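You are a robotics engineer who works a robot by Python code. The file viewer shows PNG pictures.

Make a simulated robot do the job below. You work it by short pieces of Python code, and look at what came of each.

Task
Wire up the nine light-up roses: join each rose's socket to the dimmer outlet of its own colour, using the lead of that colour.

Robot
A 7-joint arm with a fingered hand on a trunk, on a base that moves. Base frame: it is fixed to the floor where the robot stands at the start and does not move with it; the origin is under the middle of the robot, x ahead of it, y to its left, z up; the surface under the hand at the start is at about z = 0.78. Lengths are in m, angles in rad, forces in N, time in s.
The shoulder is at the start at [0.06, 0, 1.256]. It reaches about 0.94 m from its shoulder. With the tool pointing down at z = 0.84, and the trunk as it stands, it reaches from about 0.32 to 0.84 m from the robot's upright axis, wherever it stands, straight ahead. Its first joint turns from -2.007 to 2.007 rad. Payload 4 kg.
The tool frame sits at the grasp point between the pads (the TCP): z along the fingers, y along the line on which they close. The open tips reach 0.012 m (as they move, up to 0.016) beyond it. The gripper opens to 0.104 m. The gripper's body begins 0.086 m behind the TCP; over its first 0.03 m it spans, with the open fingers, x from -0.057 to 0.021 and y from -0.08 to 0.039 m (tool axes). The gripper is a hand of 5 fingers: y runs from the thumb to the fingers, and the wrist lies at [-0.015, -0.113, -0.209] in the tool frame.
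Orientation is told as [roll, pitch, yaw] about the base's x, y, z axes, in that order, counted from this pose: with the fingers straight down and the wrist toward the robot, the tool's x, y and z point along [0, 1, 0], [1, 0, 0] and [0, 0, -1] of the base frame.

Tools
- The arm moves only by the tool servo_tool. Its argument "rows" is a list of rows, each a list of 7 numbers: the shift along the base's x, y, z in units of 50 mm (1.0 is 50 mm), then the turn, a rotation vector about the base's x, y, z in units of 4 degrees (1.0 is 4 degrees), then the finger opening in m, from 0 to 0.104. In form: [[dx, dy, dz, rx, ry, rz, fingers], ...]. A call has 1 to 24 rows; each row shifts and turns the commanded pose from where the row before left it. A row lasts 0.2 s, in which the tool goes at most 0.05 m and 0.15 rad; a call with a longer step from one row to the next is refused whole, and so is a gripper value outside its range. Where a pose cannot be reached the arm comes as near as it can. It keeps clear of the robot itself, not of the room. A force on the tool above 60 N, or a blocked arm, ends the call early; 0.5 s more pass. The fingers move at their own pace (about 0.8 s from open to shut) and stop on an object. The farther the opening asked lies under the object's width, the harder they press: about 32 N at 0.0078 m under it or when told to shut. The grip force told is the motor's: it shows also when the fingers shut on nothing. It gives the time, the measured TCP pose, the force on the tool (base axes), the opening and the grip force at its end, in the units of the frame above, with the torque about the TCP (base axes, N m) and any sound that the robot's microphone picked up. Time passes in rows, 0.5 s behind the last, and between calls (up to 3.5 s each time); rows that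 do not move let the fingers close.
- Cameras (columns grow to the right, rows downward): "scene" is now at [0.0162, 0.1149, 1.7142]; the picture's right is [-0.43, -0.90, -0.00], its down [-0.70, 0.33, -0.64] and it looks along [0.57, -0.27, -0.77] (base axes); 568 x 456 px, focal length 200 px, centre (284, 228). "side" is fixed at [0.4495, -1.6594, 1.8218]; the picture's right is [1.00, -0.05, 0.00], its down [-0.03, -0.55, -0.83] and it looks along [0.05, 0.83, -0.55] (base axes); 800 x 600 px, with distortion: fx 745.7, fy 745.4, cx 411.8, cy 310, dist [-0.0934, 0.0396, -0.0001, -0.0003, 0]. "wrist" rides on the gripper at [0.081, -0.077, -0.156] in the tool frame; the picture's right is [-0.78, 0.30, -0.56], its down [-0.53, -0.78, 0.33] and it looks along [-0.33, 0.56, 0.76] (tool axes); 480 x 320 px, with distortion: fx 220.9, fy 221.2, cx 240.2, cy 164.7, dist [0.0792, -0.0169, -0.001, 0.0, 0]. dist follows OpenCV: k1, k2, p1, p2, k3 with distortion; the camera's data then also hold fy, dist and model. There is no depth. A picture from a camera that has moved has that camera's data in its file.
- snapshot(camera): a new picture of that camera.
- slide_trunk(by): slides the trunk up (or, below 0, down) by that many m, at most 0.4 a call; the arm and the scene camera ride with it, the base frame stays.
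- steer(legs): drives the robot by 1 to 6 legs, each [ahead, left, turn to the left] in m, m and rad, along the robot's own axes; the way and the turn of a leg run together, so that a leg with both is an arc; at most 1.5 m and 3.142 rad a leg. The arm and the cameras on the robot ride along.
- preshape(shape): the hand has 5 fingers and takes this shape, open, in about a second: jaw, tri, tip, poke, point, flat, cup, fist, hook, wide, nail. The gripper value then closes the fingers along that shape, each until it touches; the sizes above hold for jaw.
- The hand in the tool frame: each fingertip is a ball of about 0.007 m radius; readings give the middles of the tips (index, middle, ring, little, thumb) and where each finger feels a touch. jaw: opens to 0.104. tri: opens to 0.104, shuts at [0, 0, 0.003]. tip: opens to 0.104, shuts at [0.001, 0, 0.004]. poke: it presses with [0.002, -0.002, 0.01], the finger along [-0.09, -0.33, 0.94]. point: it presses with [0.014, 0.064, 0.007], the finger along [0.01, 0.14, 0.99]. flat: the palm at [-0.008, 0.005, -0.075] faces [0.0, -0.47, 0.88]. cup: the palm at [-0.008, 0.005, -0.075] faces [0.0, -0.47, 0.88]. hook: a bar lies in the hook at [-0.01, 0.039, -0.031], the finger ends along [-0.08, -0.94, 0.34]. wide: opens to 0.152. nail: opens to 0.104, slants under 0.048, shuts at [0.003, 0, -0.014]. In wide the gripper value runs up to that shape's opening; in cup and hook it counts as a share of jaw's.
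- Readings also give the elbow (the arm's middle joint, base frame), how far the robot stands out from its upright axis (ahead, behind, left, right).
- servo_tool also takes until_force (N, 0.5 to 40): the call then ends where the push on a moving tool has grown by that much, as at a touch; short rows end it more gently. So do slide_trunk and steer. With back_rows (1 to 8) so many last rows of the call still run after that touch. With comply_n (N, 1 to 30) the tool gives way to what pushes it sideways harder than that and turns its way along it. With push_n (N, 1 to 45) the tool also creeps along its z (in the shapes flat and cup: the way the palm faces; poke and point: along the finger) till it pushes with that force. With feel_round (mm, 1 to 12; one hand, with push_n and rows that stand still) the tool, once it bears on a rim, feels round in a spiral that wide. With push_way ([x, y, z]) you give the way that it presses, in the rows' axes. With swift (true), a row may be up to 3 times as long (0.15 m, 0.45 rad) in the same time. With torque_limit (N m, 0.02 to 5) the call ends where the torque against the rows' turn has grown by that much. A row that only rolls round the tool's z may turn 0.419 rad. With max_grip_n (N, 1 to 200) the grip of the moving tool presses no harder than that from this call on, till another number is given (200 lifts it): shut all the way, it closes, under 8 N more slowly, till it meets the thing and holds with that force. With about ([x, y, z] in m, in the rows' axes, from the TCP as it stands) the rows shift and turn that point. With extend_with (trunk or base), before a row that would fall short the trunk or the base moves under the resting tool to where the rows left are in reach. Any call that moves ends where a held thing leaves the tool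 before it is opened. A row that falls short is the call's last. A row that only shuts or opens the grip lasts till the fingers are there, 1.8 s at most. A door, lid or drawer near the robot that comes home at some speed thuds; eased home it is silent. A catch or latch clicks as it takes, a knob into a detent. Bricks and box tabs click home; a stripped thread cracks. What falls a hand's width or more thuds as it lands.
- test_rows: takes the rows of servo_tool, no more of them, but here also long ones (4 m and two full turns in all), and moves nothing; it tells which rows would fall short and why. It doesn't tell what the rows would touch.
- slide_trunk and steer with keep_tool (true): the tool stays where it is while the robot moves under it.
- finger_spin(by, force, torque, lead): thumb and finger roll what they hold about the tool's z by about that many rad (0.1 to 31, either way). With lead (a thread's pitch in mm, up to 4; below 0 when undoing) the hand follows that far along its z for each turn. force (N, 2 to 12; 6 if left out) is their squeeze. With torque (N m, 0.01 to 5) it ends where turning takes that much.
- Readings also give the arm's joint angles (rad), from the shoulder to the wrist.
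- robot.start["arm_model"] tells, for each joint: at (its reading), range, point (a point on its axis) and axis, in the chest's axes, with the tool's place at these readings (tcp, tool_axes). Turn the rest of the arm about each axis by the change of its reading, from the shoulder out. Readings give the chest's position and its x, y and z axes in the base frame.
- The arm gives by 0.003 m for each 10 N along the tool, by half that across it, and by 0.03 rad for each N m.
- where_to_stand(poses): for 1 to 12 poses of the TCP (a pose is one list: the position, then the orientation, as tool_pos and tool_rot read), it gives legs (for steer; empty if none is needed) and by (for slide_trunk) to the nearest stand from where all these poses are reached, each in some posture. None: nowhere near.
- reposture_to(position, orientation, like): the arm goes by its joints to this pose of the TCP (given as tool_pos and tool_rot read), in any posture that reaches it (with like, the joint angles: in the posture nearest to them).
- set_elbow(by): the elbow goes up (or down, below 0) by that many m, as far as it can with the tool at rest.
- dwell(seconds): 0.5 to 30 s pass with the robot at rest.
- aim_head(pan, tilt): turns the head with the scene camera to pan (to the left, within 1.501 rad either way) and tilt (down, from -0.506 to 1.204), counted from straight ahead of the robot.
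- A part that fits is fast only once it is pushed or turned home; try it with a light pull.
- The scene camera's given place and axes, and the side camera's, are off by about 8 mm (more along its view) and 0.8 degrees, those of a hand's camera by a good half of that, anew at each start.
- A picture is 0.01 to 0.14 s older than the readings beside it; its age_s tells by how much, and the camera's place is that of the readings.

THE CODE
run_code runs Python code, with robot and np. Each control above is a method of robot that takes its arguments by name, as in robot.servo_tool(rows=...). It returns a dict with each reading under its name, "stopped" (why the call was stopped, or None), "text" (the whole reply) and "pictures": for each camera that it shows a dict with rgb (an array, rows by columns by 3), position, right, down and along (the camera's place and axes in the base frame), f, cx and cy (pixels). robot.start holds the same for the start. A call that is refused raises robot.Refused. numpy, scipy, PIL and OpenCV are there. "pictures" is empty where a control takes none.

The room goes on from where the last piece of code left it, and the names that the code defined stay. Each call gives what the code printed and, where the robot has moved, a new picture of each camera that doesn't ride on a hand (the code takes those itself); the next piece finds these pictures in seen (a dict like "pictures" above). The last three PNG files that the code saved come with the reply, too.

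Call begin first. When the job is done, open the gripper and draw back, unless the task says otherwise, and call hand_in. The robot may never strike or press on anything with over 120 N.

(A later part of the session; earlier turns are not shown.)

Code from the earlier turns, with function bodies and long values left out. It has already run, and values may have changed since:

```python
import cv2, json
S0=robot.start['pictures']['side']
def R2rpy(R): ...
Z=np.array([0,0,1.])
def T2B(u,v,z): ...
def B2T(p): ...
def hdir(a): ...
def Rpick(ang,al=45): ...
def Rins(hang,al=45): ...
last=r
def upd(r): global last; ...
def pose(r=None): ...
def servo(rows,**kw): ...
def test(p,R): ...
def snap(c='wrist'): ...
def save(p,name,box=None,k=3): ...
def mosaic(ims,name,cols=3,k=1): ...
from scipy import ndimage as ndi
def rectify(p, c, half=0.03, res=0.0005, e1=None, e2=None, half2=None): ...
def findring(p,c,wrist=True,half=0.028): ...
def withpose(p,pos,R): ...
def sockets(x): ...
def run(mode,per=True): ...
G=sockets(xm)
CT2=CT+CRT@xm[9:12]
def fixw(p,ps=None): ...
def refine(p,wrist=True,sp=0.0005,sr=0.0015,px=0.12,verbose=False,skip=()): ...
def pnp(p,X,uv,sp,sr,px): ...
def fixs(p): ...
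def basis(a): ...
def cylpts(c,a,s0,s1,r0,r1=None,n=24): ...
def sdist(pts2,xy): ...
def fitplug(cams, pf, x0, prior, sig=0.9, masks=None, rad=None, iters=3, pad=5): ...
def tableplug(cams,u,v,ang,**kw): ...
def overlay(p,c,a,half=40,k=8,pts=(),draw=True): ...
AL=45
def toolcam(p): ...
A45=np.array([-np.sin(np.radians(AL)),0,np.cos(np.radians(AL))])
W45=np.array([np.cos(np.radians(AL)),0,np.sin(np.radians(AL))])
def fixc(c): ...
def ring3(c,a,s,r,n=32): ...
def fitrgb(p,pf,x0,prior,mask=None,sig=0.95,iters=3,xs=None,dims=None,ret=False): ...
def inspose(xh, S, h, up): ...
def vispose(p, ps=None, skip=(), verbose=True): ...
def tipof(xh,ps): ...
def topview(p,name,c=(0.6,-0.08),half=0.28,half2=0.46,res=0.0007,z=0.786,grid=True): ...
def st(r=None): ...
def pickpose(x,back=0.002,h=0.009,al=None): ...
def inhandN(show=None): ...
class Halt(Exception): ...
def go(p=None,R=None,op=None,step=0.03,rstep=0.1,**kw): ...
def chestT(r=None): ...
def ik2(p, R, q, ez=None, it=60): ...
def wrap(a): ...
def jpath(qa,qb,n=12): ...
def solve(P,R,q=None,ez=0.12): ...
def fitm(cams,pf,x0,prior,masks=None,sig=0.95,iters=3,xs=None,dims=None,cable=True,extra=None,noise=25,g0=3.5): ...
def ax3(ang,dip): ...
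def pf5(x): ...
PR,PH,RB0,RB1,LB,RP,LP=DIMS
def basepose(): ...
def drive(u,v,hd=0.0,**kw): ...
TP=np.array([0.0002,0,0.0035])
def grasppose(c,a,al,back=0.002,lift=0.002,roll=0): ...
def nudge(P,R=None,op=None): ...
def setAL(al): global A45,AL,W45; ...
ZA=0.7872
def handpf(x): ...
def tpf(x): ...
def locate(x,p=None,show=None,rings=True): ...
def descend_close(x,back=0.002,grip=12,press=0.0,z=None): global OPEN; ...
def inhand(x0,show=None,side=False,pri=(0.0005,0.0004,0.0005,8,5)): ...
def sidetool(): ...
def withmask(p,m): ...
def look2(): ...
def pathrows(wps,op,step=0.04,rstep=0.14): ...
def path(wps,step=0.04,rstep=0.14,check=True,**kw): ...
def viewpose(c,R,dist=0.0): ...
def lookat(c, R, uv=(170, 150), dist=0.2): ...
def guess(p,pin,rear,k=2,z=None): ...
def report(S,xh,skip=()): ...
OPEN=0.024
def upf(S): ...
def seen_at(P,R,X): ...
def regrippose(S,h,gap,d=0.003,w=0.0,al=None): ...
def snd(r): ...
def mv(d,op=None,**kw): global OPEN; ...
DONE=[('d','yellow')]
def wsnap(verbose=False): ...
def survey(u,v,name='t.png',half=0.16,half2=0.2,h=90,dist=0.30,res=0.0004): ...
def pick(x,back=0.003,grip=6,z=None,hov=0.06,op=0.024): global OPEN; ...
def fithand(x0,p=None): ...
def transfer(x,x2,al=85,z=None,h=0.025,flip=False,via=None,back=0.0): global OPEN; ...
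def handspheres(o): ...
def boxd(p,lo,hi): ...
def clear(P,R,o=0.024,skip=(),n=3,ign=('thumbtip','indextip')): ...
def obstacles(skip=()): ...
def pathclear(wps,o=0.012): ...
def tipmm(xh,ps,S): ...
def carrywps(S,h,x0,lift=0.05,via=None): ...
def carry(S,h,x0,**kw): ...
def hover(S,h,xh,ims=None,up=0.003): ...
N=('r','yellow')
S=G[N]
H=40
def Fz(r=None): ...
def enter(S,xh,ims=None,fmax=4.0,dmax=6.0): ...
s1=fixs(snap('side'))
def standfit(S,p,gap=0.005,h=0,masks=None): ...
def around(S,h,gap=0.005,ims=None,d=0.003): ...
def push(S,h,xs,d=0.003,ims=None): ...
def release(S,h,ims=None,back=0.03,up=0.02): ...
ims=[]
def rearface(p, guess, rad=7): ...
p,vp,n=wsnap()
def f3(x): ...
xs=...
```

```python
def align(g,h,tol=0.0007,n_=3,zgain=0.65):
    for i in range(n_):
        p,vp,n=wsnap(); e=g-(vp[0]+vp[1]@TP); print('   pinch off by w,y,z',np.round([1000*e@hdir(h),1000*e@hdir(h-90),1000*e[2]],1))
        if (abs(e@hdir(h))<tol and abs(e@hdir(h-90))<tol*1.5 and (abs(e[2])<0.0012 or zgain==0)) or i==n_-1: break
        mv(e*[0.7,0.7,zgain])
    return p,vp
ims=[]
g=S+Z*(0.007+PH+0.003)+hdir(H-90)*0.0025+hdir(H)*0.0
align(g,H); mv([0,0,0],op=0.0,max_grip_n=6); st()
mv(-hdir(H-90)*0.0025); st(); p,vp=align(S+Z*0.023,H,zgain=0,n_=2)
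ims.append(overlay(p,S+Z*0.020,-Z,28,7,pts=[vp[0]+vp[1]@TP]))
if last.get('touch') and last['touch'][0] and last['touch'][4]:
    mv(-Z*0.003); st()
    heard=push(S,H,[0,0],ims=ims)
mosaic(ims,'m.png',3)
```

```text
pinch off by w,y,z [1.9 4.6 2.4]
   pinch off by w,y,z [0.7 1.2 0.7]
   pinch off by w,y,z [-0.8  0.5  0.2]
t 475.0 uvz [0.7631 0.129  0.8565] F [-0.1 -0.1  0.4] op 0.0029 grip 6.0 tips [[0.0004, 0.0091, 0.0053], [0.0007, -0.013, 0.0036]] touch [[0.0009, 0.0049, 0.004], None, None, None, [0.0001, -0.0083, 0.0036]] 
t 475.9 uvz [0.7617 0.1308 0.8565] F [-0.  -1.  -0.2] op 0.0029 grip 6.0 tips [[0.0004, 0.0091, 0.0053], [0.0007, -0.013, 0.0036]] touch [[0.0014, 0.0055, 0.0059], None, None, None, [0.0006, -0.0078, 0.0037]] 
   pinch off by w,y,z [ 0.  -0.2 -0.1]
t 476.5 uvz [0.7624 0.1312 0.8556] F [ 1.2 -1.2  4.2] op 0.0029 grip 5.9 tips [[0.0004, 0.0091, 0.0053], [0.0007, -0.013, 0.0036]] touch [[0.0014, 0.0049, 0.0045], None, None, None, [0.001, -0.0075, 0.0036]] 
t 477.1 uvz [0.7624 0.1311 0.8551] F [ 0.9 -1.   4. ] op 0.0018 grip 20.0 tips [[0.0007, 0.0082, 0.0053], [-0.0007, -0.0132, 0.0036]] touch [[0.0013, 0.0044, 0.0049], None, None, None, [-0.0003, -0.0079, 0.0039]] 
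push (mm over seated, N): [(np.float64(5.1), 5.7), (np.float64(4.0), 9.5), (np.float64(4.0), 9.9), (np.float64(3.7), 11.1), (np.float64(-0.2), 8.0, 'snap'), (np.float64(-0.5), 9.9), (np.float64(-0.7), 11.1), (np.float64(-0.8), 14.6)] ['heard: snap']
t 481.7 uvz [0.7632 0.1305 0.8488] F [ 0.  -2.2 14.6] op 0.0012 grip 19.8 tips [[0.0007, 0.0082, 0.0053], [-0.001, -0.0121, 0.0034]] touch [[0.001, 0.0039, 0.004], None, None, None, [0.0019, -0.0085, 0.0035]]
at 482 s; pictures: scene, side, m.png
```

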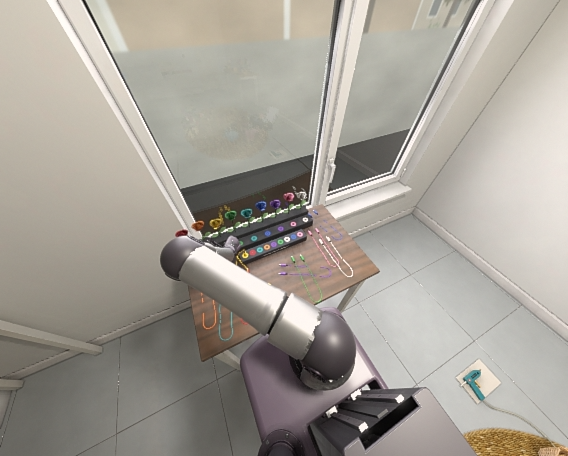

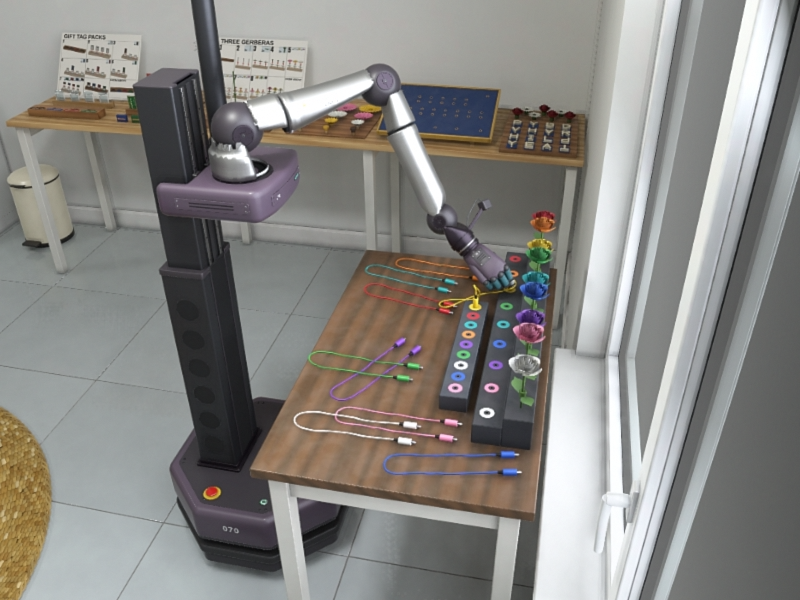

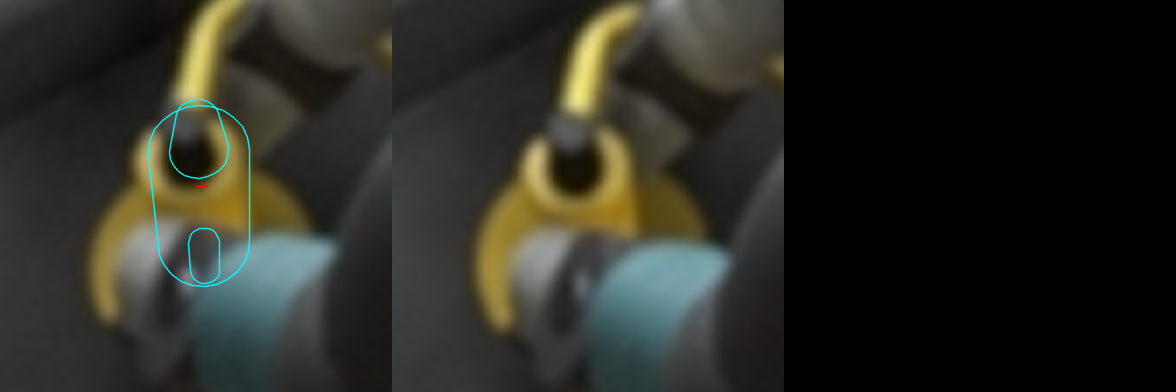

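```python
def tug(F=-3.5):
    out=[]
    for i in range(9):
        r=servo([[0,0,0.05 if Fz()>4 else 0.025,0,0,0,0.0]]+[[0,0,0,0,0,0,0.0]]); out.append((round(pose()[0][2],4),Fz())+tuple(snd(r)))
        if Fz()<F or r['stopped']: break
    for i in range(5):
        r=servo([[0,0,-0.04,0,0,0,0.0]]+[[0,0,0,0,0,0,0.0]]); out.append((round(pose()[0][2],4),Fz())+tuple(snd(r)))
        if Fz()>4 or r['stopped']: break
    print('tug',[(float(o[0]),)+o[1:] for o in out])
def release(S,h,ims=None,back=0.025,up=0.025):
    if Fz()>3: mv(Z*min(0.005,Fz()*0.0004))
    mv([0,0,0],op=0.026)
    go(pose()[0]-hdir(h)*back+Z*up,step=0.015)
    p,vp,n=wsnap()
    if ims is not None: ims.append(overlay(p,S+Z*PH,-Z,28,7))
ims=[]; tug(); release(S,H,ims); DONE.append(N)
p=survey(0.64,0.10); ims.append(overlay(fixs(snap('side')),S+Z*PH,-Z,28,7,draw=False)); mosaic(ims,'m.png',2)
```

```text
tug [(0.849, 10.8), (0.8483, 4.7), (0.8488, 3.0), (0.8502, 0.7), (0.8505, 0.2), (0.8507, -0.5), (0.851, 1.0), (0.8509, -1.0), (0.853, -1.9), (0.8528, 0.9), (0.853, 1.5), (0.852, -1.0), (0.8514, 3.1), (0.8512, 7.4)]
pose error [0.0032 0.    ]
Traceback (most recent call last):
  File "code65", line 18, in <module>
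    p=survey(0.64,0.10); ims.append(overlay(fixs(snap('side')),S+Z*PH,-Z,28,7,draw=False)); mosaic(ims,'m.png',2)
  File "code53", line 10, in survey
    go(P,R,rstep=0.14,step=0.045); p=wsnap()[0]; topview(p,name,(u,v),half,half2,res,z=ZA); return p
    ~~^^^^^^^^^^^^^^^^^^^^^^^^^^^
  File "code23", line 6, in go
    if not t.startswith('every row'): raise Halt(t.split('\n')[0])
                                      ^^^^^^^^^^^^^^^^^^^^^^^^^^^^
Halt: would fall short: row 3, 4, 5 (row 3: joint 5, 7 at its end (1 is at the shoulder); short by 0.029 m and 0.14 rad; another posture of the arm reaches the last pose; with extend_with the robot looks for a place from which the rows are in reach)
at 496 s; pictures: scene, side
```

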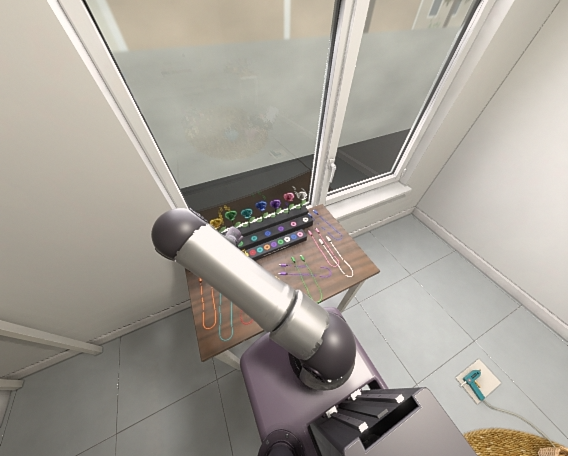

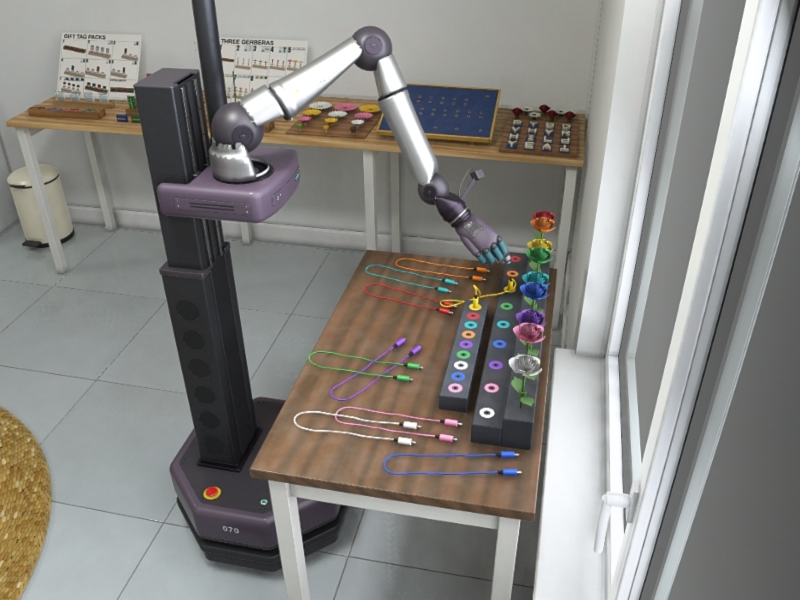

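```python
print(last['joint angles'],last['elbow']); st()
mosaic(ims+[overlay(fixs(snap('side')),S+Z*PH,-Z,28,7,draw=False),overlay(fixs(snap('side')),S+Z*PH,-Z,14,14)],'m.png',3)
def home(P,R,ez=0.1):
    # change to the posture with the wrist bent the good way, in free air
    q,e=solve(P,R,ez=ez); pa=jpath(last['joint angles'],q,20)
    cl=min(clear(a,b,OPEN,n=1,ign=())[0] for a,b in pa); print('reposture',q.round(2),round(e,4),cl)
    if e>0.002 or cl[0]<25: raise Halt('no room to reposture')
    r=upd(robot.reposture_to(position=list(P),orientation=list(R2rpy(R)),like=list(q))); print(r['stopped'],r['joint angles']); return r
```

```text
[-0.599, 1.148, -0.431, 1.676, -2.621, 0.351, -2.051] [0.4369, 0.0725, 1.3979]
t 496.1 uvz [0.7416 0.1152 0.9322] F [-0.3  0.7 -0.8] op 0.0277 grip 0.0 tips [[0.0001, 0.0198, 0.0038], [0.0004, -0.021, 0.0032]] touch None
at 496 s; pictures: m.png
```

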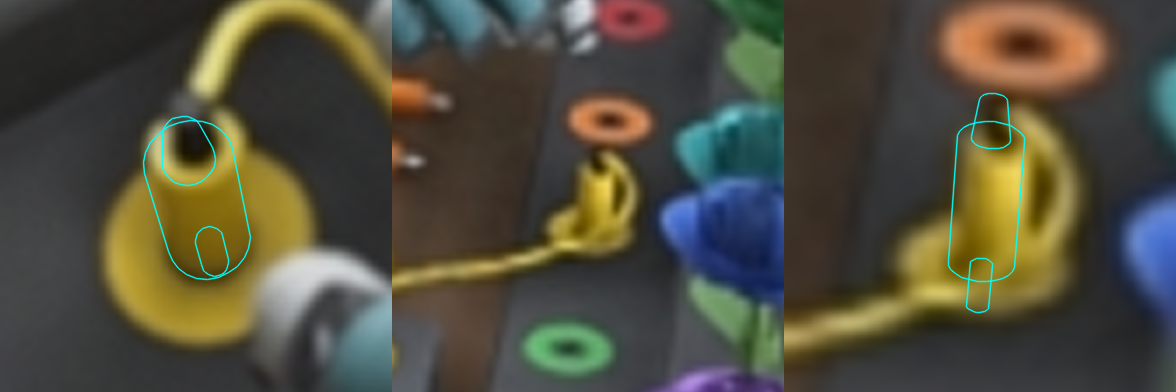

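```python
r=go(T2B(0.62,0.10,0.99))
r=home(T2B(0.60,0.10,0.99),Rins(20,AL))
def gapview(N,umax=0.70,vr=(-0.16,0.06),zmin=0.83,angs=(-60,-40,-20,0,20)):
    S=G[N]; s=B2T(S); best=[]
    for ang in angs:
      R=Rpick(ang,40)
      for u in np.arange(0.58,umax+0.001,0.03):
        for v in s[1]+np.arange(vr[0],vr[1],0.03):
          for z in (zmin,zmin+0.02,zmin+0.04,zmin+0.07):
            P=T2B(u,v,z); cam=P+R@CT2; m,uv=seen_at(P,R,np.array([S,S+Z*0.04]))
            if m>6: best.append((np.linalg.norm(cam-S)+(cam[2]-S[2])*1.5,ang,u,v,z))
    for _,ang,u,v,z in sorted(best):
        if clear(T2B(u,v,z),Rpick(ang,40),n=1,ign=())[0][0]>18: break
    print('view',ang,np.round([u,v,z],3))
    go(np.r_[pose()[0][:2],max(0.94,pose()[0][2])]); go(T2B(u,v,0.94),Rpick(ang,40),rstep=0.14,step=0.045); go(T2B(u,v,z),until_force=3)
    p=wsnap()[0]; go(T2B(u,v,0.94))
    d=S-p['position']; d[2]=0; d/=np.linalg.norm(d)
    im=rectify(p,S+Z*0.015,0.03,0.00015,e1=Z,e2=np.cross(Z,d))[0].copy()
    for zz in (0,2*PH): y_=int((0.045-zz)/0.00015); cv2.line(im,(100,y_),(150,y_),(0,255,255),1); cv2.line(im,(250,y_),(300,y_),(0,255,255),1)
    return im,p
im,p=gapview(N); mosaic([im],'m.png',1,k=1.5)
```

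```text
reposture [ 0.4   1.28  1.02  2.09  0.9  -1.55  0.14] 0.0 (57, 'indextip', 'table')
None [0.361, 1.248, 0.984, 2.091, 0.93, -1.524, 0.169]
view 0 [0.7   0.182 0.83 ]
at 515 s; pictures: scene, side, m.png
```

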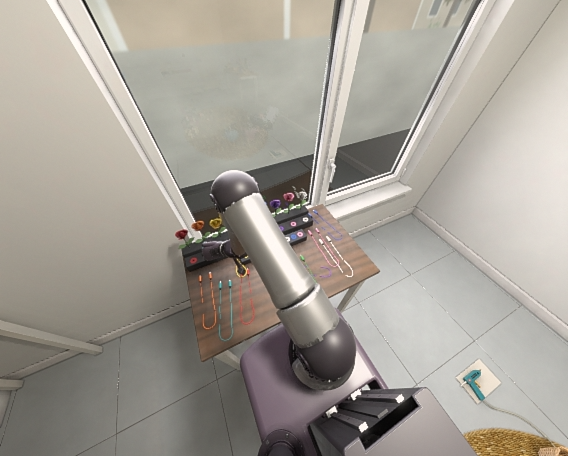

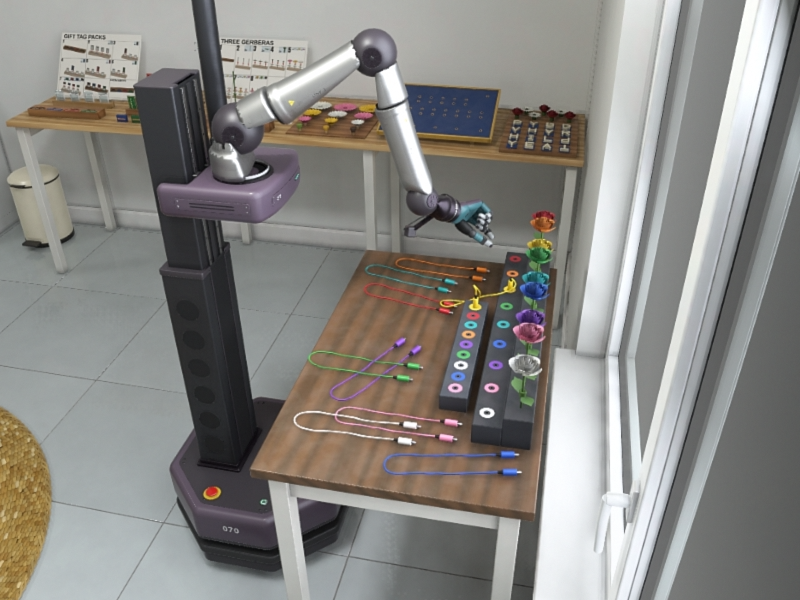

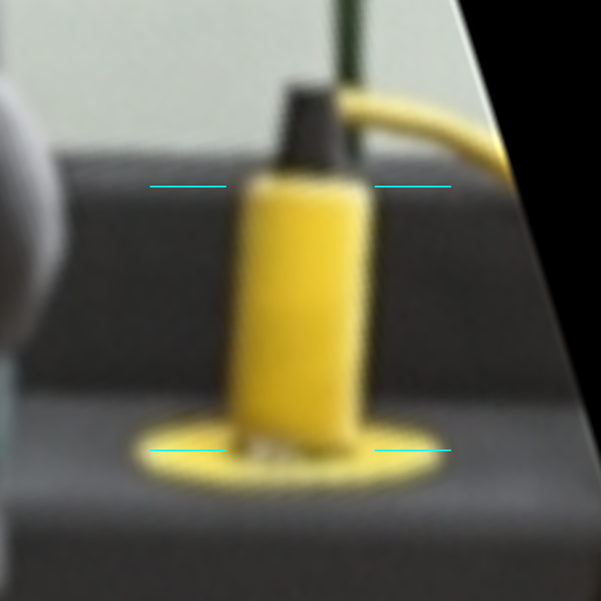

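```python
print(last['joint angles'])
def survey(u,v,name='t.png',half=0.16,half2=0.2,h=55,dist=0.30,res=0.0004):
    R=Rins(h,15); P=lookat(T2B(u,v,0.787),R,(140,150),dist)
    P=P+Z*max(0,0.95-P[2])
    if pose()[0][2]<0.94: go(np.r_[pose()[0][:2],0.945])
    go(P,R,rstep=0.14,step=0.045); p=wsnap()[0]; topview(p,name,(u,v),half,half2,res,z=ZA); return p
p=survey(0.64,0.09); print(last['joint angles'])
```

```text
[-0.187, 1.073, -0.03, 1.761, -0.75, -0.805, -0.843]
[0.281, 0.871, 0.414, 2.321, 0.572, -0.836, 0.012]
at 519 s; pictures: scene, side, t.png
```

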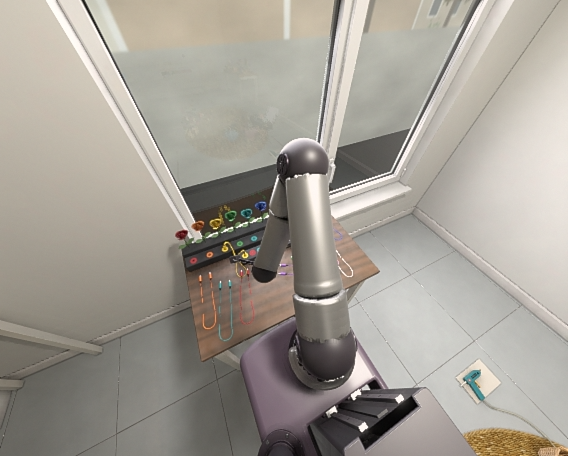

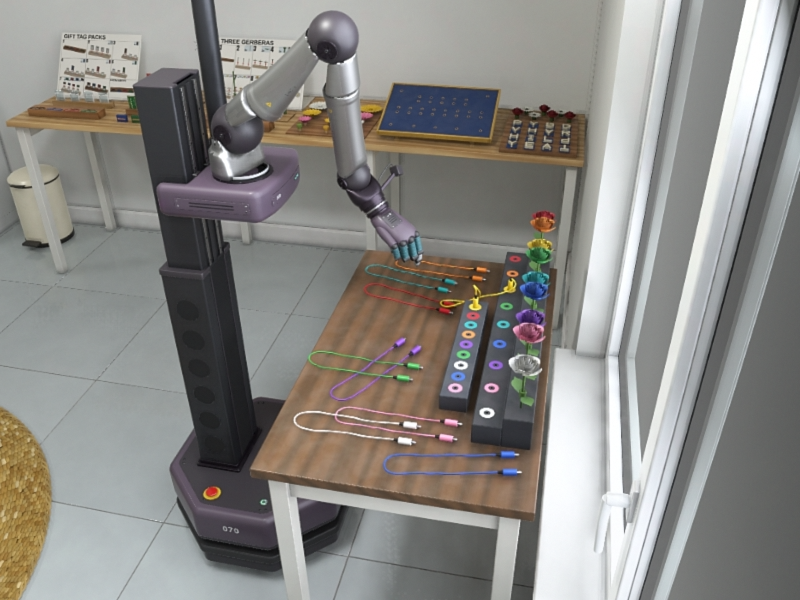

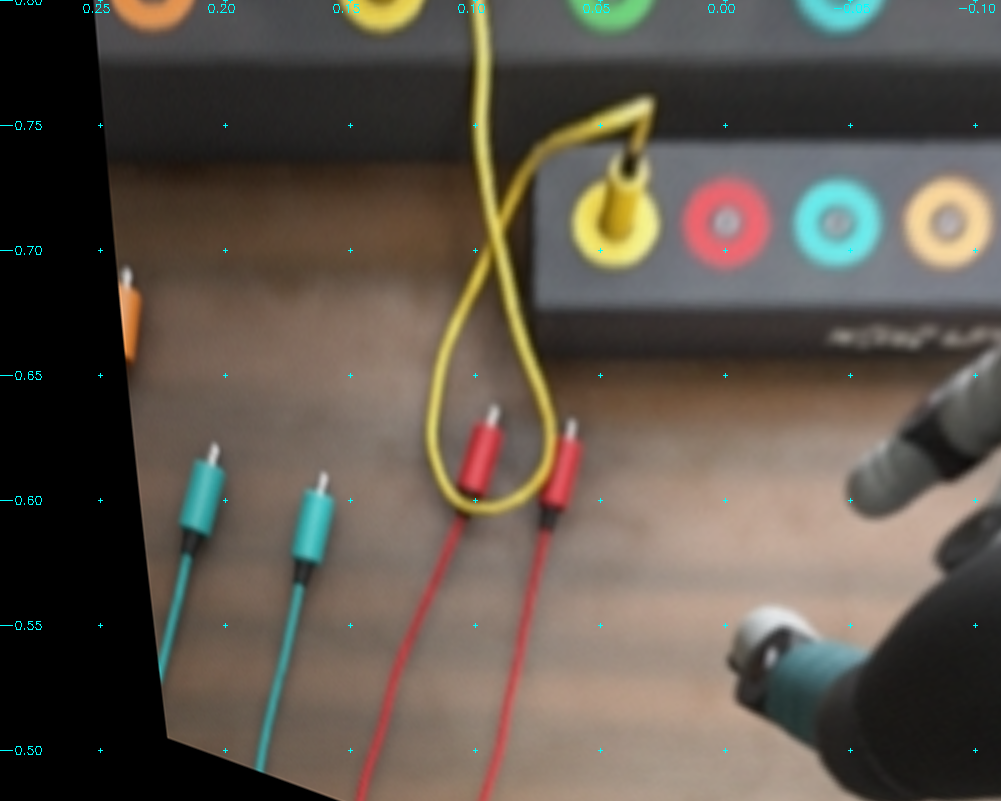

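```python
pA=p; r=go(T2B(0.60,0.0,0.87),Rpick(-10,55),rstep=0.14); pB=wsnap()[0]; s1=fixs(snap('side'))
ims=[topview(c_,None,(0.66,0.09),0.09,0.07,0.0003,z=0.783) for c_ in (pA,pB,s1)]
mosaic(ims,'m.png',3); save(pB,'w.png',k=2)
```

```text
at 523 s; pictures: scene, side, m.png, w.png
```

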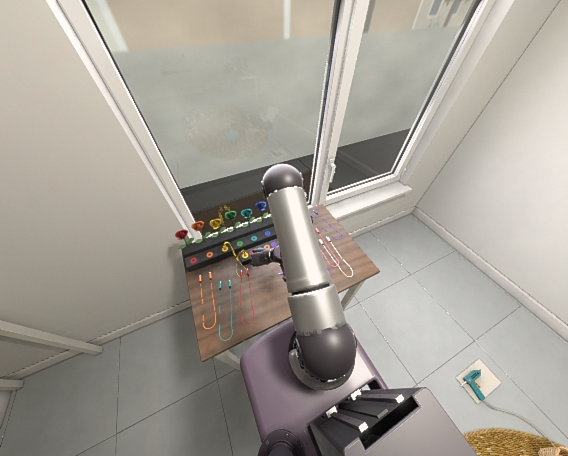

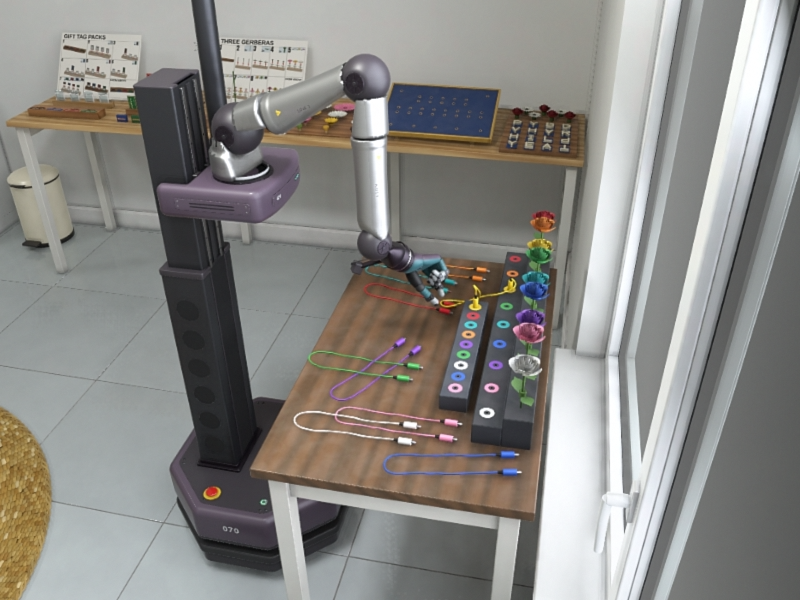

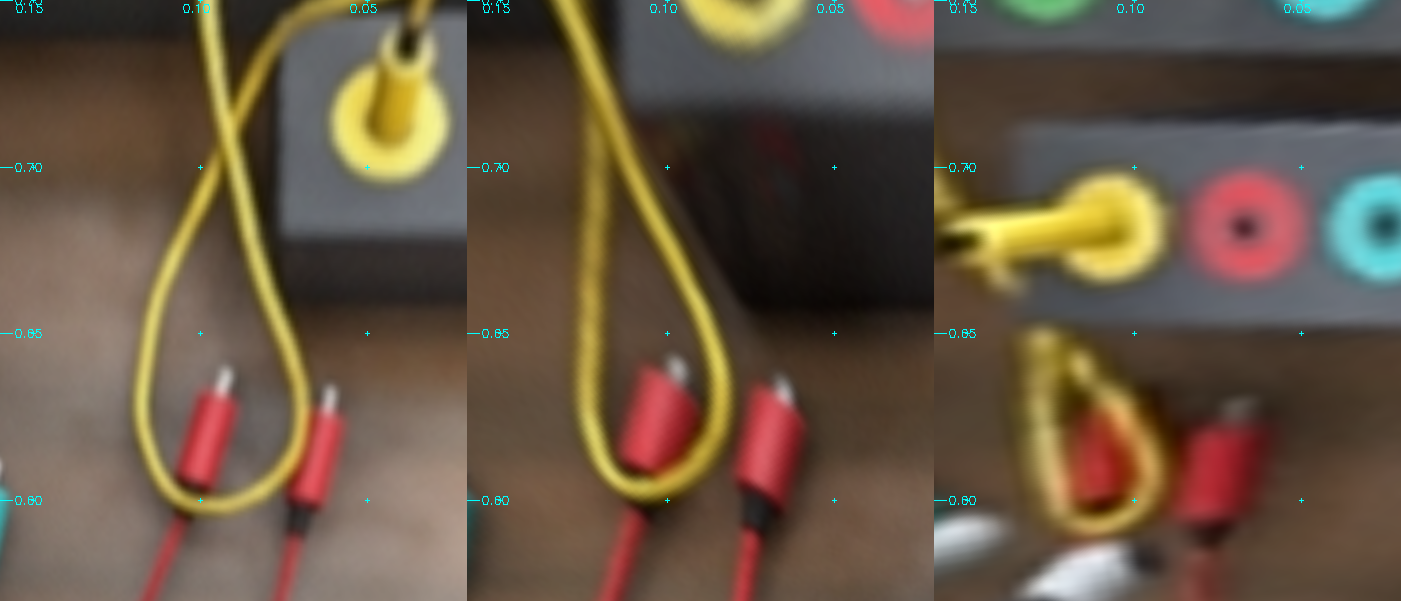

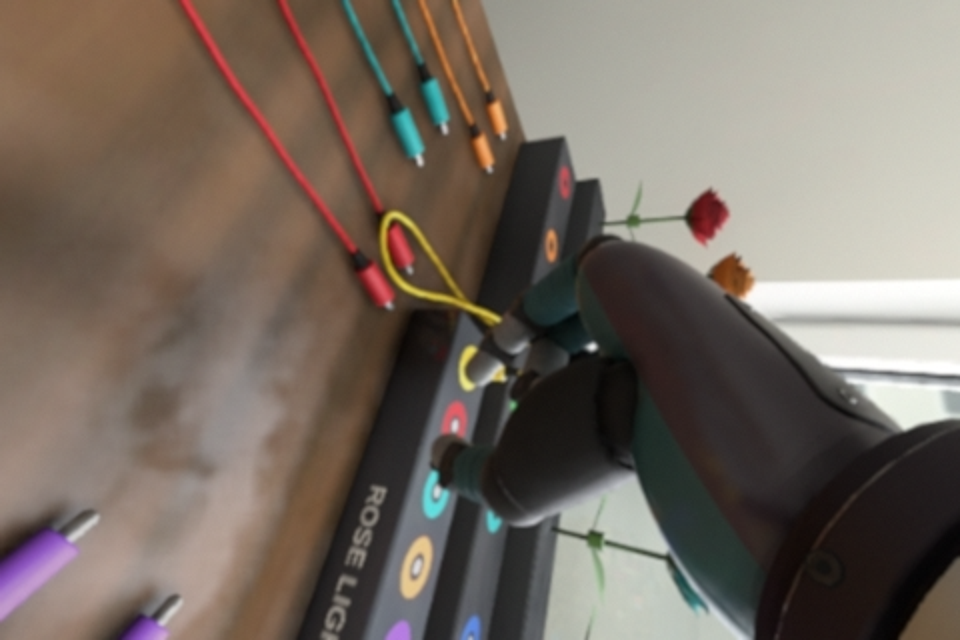

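```python
def Rdown(yang,lean=0):
    # fingers down, tool y along hdir(yang)
    return grasppose(np.zeros(3),hdir(yang-90),90+lean)[1]
def movecable(c,yang,wps,op=0.022,lean=0,grip=6):
    R=Rdown(yang,lean); P=c-R@TP; print('clear',clear(P,R,op))
    go(np.r_[pose()[0][:2],max(0.93,pose()[0][2])]); go(np.r_[P[:2],0.93],R,op=op,rstep=0.14,step=0.045); go(P+Z*0.02,R); go(P,R,step=0.004,until_force=2.5)
    mv([0,0,0],op=0.0,max_grip_n=grip); st()
    w=[(T2B(*q[:3])-Rdown(q[3],lean)@TP,Rdown(q[3],lean),0.015) for q in wps]
    print('clear',pathclear(w))
    r=path(w,until_force=6); st()
    mv([0,0,0],op=op); go(np.r_[pose()[0][:2],0.93],step=0.02)
movecable(T2B(0.652,0.114,0.792),-85,[(0.652,0.118,0.812,-85),(0.695,0.175,0.81,-115),(0.70,0.18,0.796,-120)],lean=8)
p=survey(0.64,0.11)
```

```text
clear [(-1, 'indexPIP', 'dimmer'), (1, 'indexDIP', 'dimmer'), (11, 'indextip', 'dimmer')]
STOPPED: stopped in row 6: the force on the tool changed by as much as was asked; the commanded pose now lies on the row's line, as far along as the tool got
pose error [0.007  0.0054]
t 533.9 uvz [0.6522 0.1133 0.8026] F [-0.2  0.2  0.1] op 0.0001 grip 6.2 tips [[0.0024, 0.0039, 0.0041], [0.0004, -0.0052, 0.0039]] touch None 
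clear (-17, 'camera', 'roses')
t 539.7 uvz [0.6984 0.1807 0.7989] F [ 0.6 -0.7 -0.3] op 0.0001 grip 6.2 tips [[0.0024, 0.0039, 0.0041], [-0.0014, -0.0053, 0.0035]] touch None
at 547 s; pictures: scene, side, t.png
```

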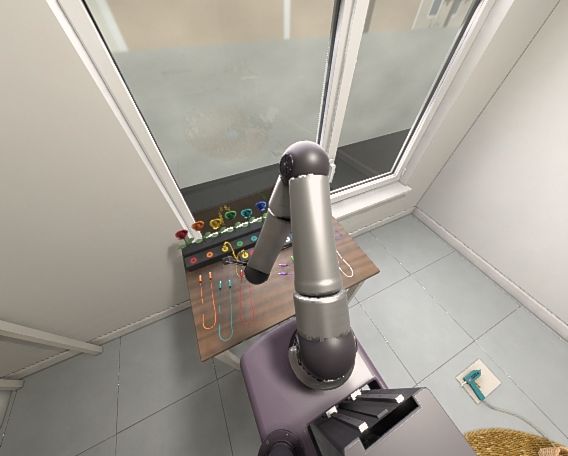

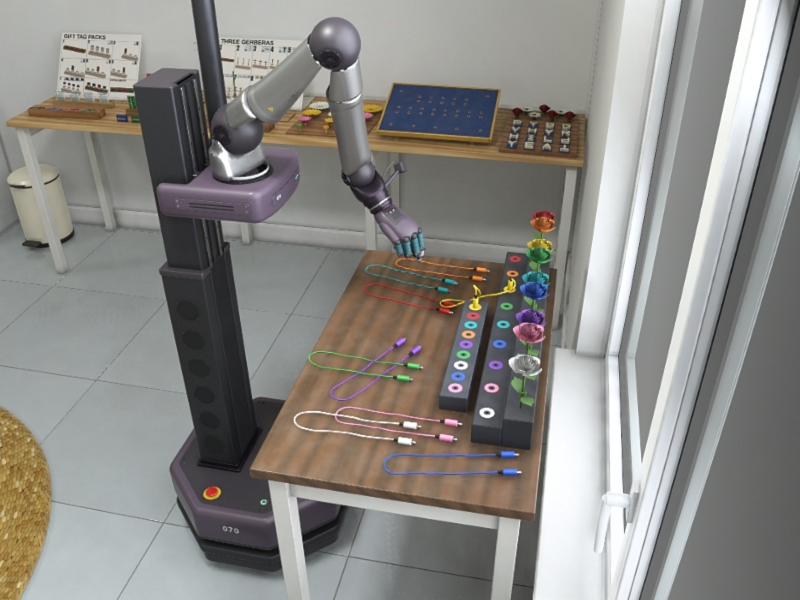

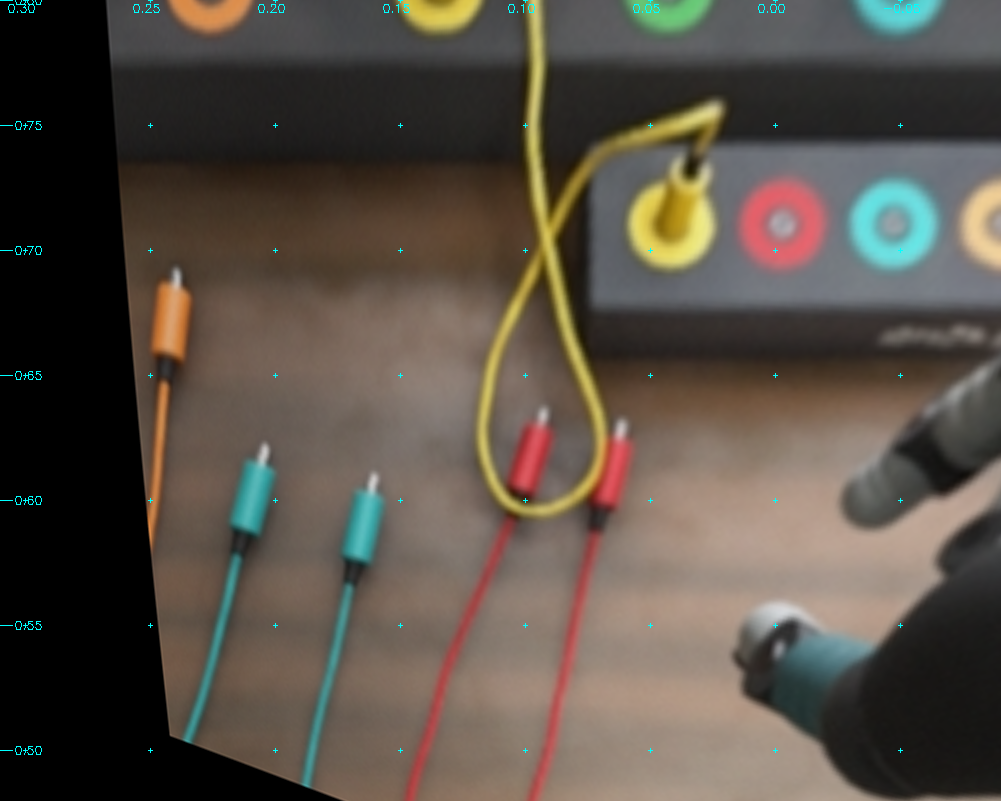

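```python
def rosecheck():
    a=S0['rgb'][200:450,495:565].astype(float); b=snap('side')['rgb'][200:450,495:565].astype(float)
    b*=a.mean()/b.mean(); return np.hstack([a,np.clip(b,0,255),np.clip(np.abs(a-b)*3,0,255)]).astype(np.uint8)
save(rosecheck(),'r.png',k=2.5)
def need(cl,m=0):
    cl=cl[0] if isinstance(cl,list) else cl
    print('clearance',cl)
    if cl[0]<m: raise Halt('no room %s'%(cl,))
def movecable(c,ang,wps,op=0.016,al=70,grip=6):
    Rf=lambda a:grasppose(np.zeros(3),hdir(a),al)[1]
    R=Rf(ang); P=c-R@TP; need(clear(P,R,op),3)
    go(np.r_[pose()[0][:2],max(0.93,pose()[0][2])]); go(np.r_[P[:2],0.93],R,op=op,rstep=0.14,step=0.045); go(P+Z*0.02,R); r=go(P,R,step=0.004,until_force=2.5)
    if abs(pose()[0][2]-P[2])>0.003: raise Halt('touched early')
    w=[(T2B(*q[:3])-Rf(q[3])@TP,Rf(q[3]),0.015) for q in wps]; need(pathclear(w),3)
    mv([0,0,0],op=0.0,max_grip_n=grip); st()
    r=path(w,until_force=6); st(); save(snap(),'w.png',k=1.5)
    mv([0,0,0],op=0.02); go(np.r_[pose()[0][:2],0.93],step=0.02)
movecable(T2B(0.633,0.0745,0.800),0,[(0.633,0.078,0.822,0),(0.67,0.15,0.82,-30),(0.68,0.165,0.797,-40)])
p=survey(0.64,0.11)
```

```text
clearance (19, 'thumbtip', 'dimmer')
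clearance (12, 'thumbtip', 'dimmer')
t 555.9 uvz [0.6336 0.0737 0.8041] F [-0.1  0.1  0. ] op 0.0001 grip 5.6 tips [[0.0022, 0.0057, 0.0036], [-0.0006, -0.0065, 0.004]] touch None 
t 562.0 uvz [0.6788 0.1674 0.8001] F [-0.4 -0.4  0.1] op 0.0001 grip 5.8 tips [[0.0016, 0.004, 0.0044], [-0.0006, -0.0065, 0.004]] touch None 
pose error [0.0048 0.0072]
at 569 s; pictures: scene, side, r.png, w.png, t.png
```

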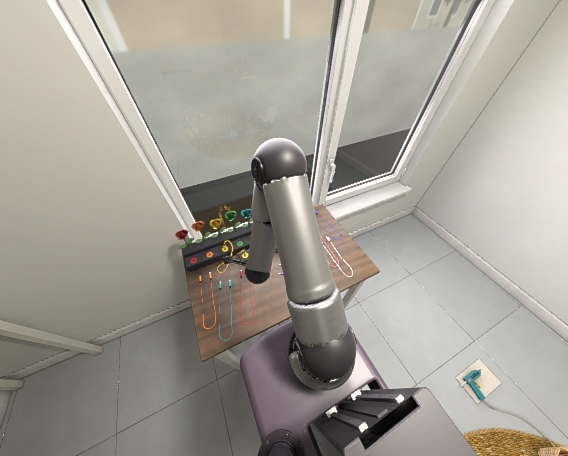

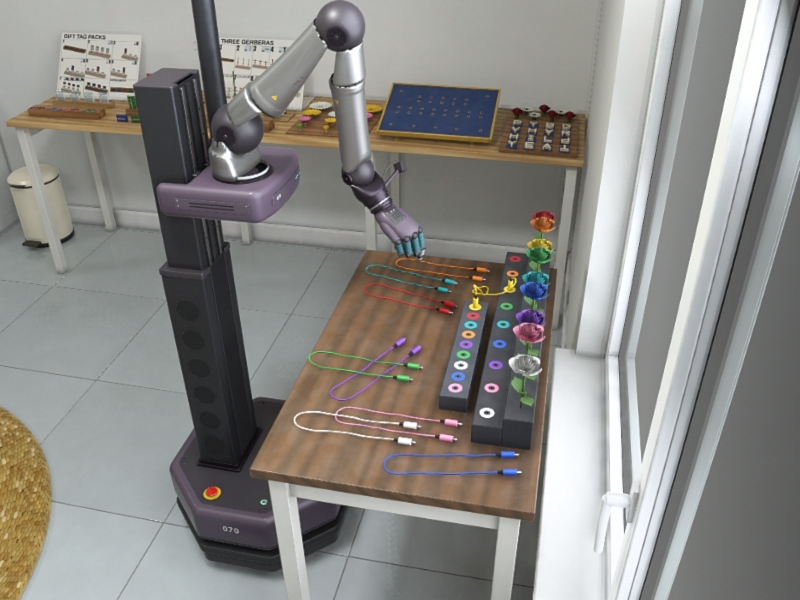

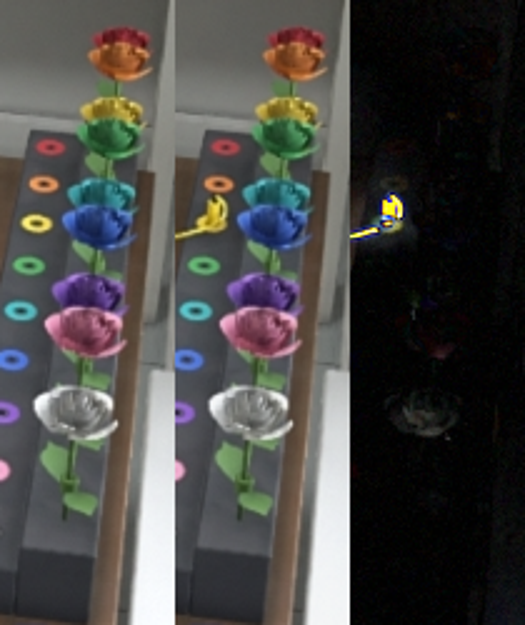

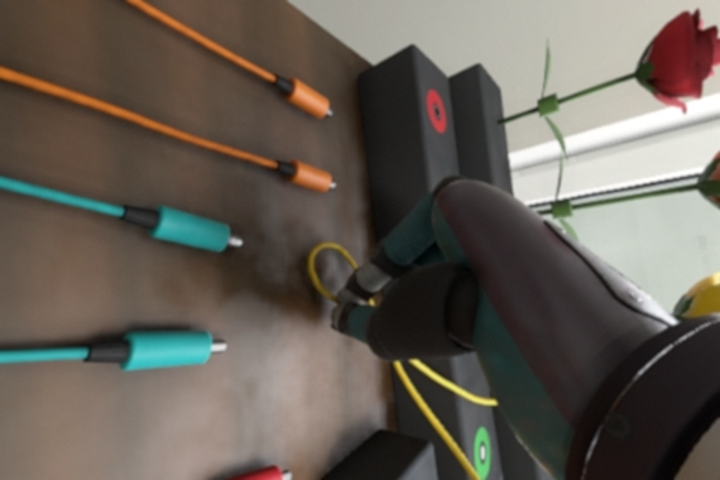

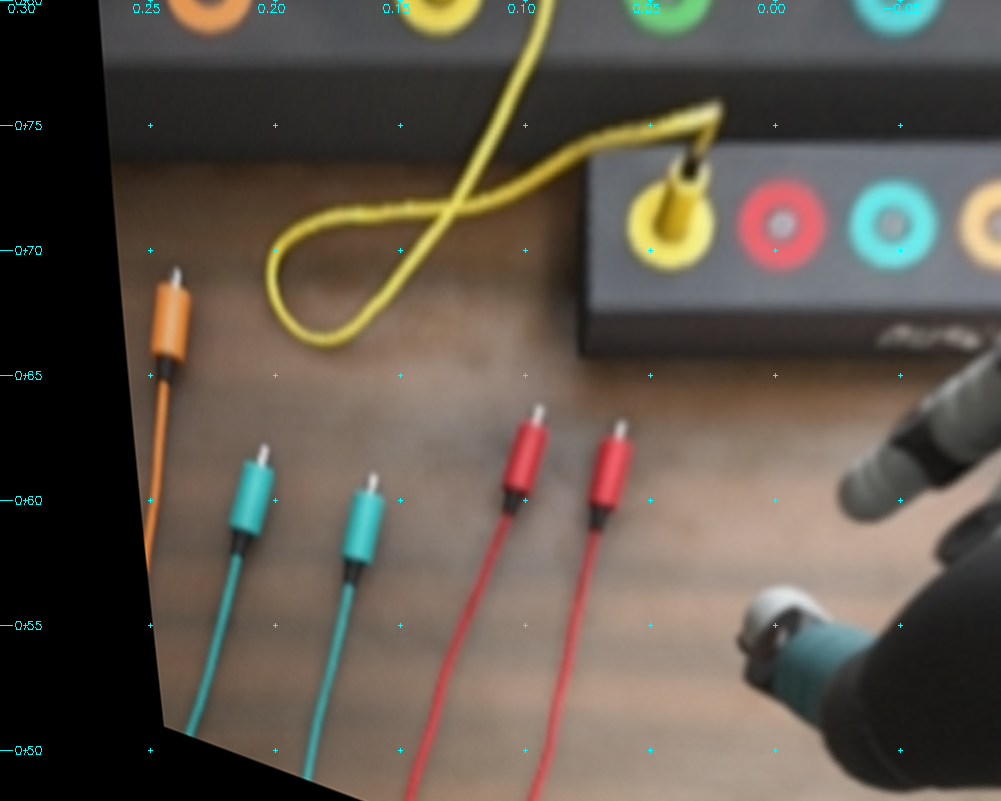

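```python
def pick(x,back=0.003,grip=6,z=None,op=0.021,zt=0.93):
    global OPEN
    c,a=tpf(x)
    if z: c=c+Z*(z-c[2])
    P,R=grasppose(c,a,AL,back=back,lift=0.001); need(clear(P,R,op),1)
    OPEN=op; w=[(np.r_[pose()[0][:2],max(zt,pose()[0][2])],None),(np.r_[P[:2],zt],R),(P+Z*0.02,R,0.03)]; need(pathclear(w[1:],op),5); path(w,step=0.045)
    p,vp,n=wsnap(); off=(vp[0]+vp[1]@TP)-(pose()[0]+pose()[1]@TP); P=P-off*0.5
    go(P+Z*0.006,R,step=0.015,until_force=3)
    d=(P-pose()[0])*0.7; d[2]=0
    r=servo([list(np.r_[d/0.05,0,0,0,OPEN])]+[[0,0,-0.02,0,0,0,OPEN]]*12,until_force=2.0,max_grip_n=grip); st()
    if abs(pose()[0][2]-P[2])>0.0025: raise Halt('touch at %.4f, expected %.4f'%(pose()[0][2],P[2]))
    OPEN=0.0; r=servo([[0,0,0,0,0,0,0.0]],max_grip_n=grip); st()
    ps=pose(); q=ps[1].T@(c-ps[0])-TP; x0=np.array([0.002,0.001,q@A45,AL,0]); print('at the pick w,y,d',np.round([q@W45,q[1],q@A45],4))
    return x0
def carrywps(S,h,x0,lift=0.05,via=None,side=None):
    side=-hdir(h-90)*0.0-hdir(h)*0.036 if side is None else side
    P,R=inspose(x0,S+side,h,0.018); p0,Ra=pose(); zs=0.905
    mid=B2T(P).copy(); mid[0]=min(mid[0],0.70); mid[2]=zs
    wps=[(p0+Z*0.015,None,0.008),(p0+Z*max(lift,0.86-p0[2]),None,0.025)]
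    if via is not None: wps+=via
    return wps+[(T2B(*mid),R,0.03),(P,R,0.025)]
sh=[]; x=locate([0.611,0.065,-10],p,sh,rings=False)
N=('d','red'); S=G[N]; H=70
print(clear(*inspose([0.002,0.001,0.003,38,0],S,H,-0.009),0.022))
x0=pick(x,op=0.019); xh,ims=carry(S,H,x0); vp=hover(S,H,xh,ims); mosaic(ims,'m.png',3)
```

```text
located [  0.6101   0.066  -12.3681] [  0.6095   0.0668 -14.5439] 4.6
[(8, 'indextip', 'dimmer'), (9, 'thumbtip', 'dimmer'), (16, 'little', 'dimmer')]
clearance (8, 'indexDIP', 'table')
clearance (28, 'indexDIP', 'table')
STOPPED: stopped in row 12: the force on the tool changed by as much as was asked; the commanded pose now lies on the row's line, as far along as the tool got
t 577.6 uvz [0.6022 0.0677 0.7904] F [0.6 0.7 0.7] op 0.0174 grip 0.0 tips [[-0.0002, 0.0176, 0.0038], [0.0011, -0.0185, 0.0019]] touch [None, None, None, None, [0.0025, -0.0208, 0.0131]] 
t 578.5 uvz [0.6022 0.0678 0.7906] F [0.1 0.1 1.5] op 0.0098 grip 3.2 tips [[0.0004, 0.011, 0.004], [0.0003, -0.0119, 0.0031]] touch [[0.002, 0.0078, 0.006], None, None, None, [0.0007, -0.0059, 0.0028]] 
at the pick w,y,d [0.0012 0.0008 0.0046]
clearance (15, 'indexDIP', 'table')
t 584.0 uvz [ 0.6737 -0.0293  0.8687] F [-1.4 -0.3 -0.2] op 0.008 grip 3.1 tips [[0.0015, 0.0115, 0.0039], [0.0023, -0.0107, 0.0032]] touch [[0.0016, 0.0072, 0.0056], None, None, None, [0.002, -0.0049, 0.0038]] 
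in hand [ 0.0024  0.0023  0.0046 34.8696 -0.05  ] 13.9
   hover 3 rings; tip [-0.2  0.8  3.1] readings [-0.2  1.6  1.6]
   hover 3 rings; tip [0.2 0.6 2.3] readings [-0.1  0.5  1.9]
t 586.1 uvz [0.6845 0.0062 0.8523] F [ 0.1 -0.2  0.2] op 0.0079 grip 3.2 tips [[0.0015, 0.0115, 0.0039], [-0.0002, -0.0118, 0.0031]] touch [[0.001, 0.0065, 0.0049], None, None, None, [0.0009, -0.0051, 0.0041]]
at 586 s; pictures: scene, side, m.png
```

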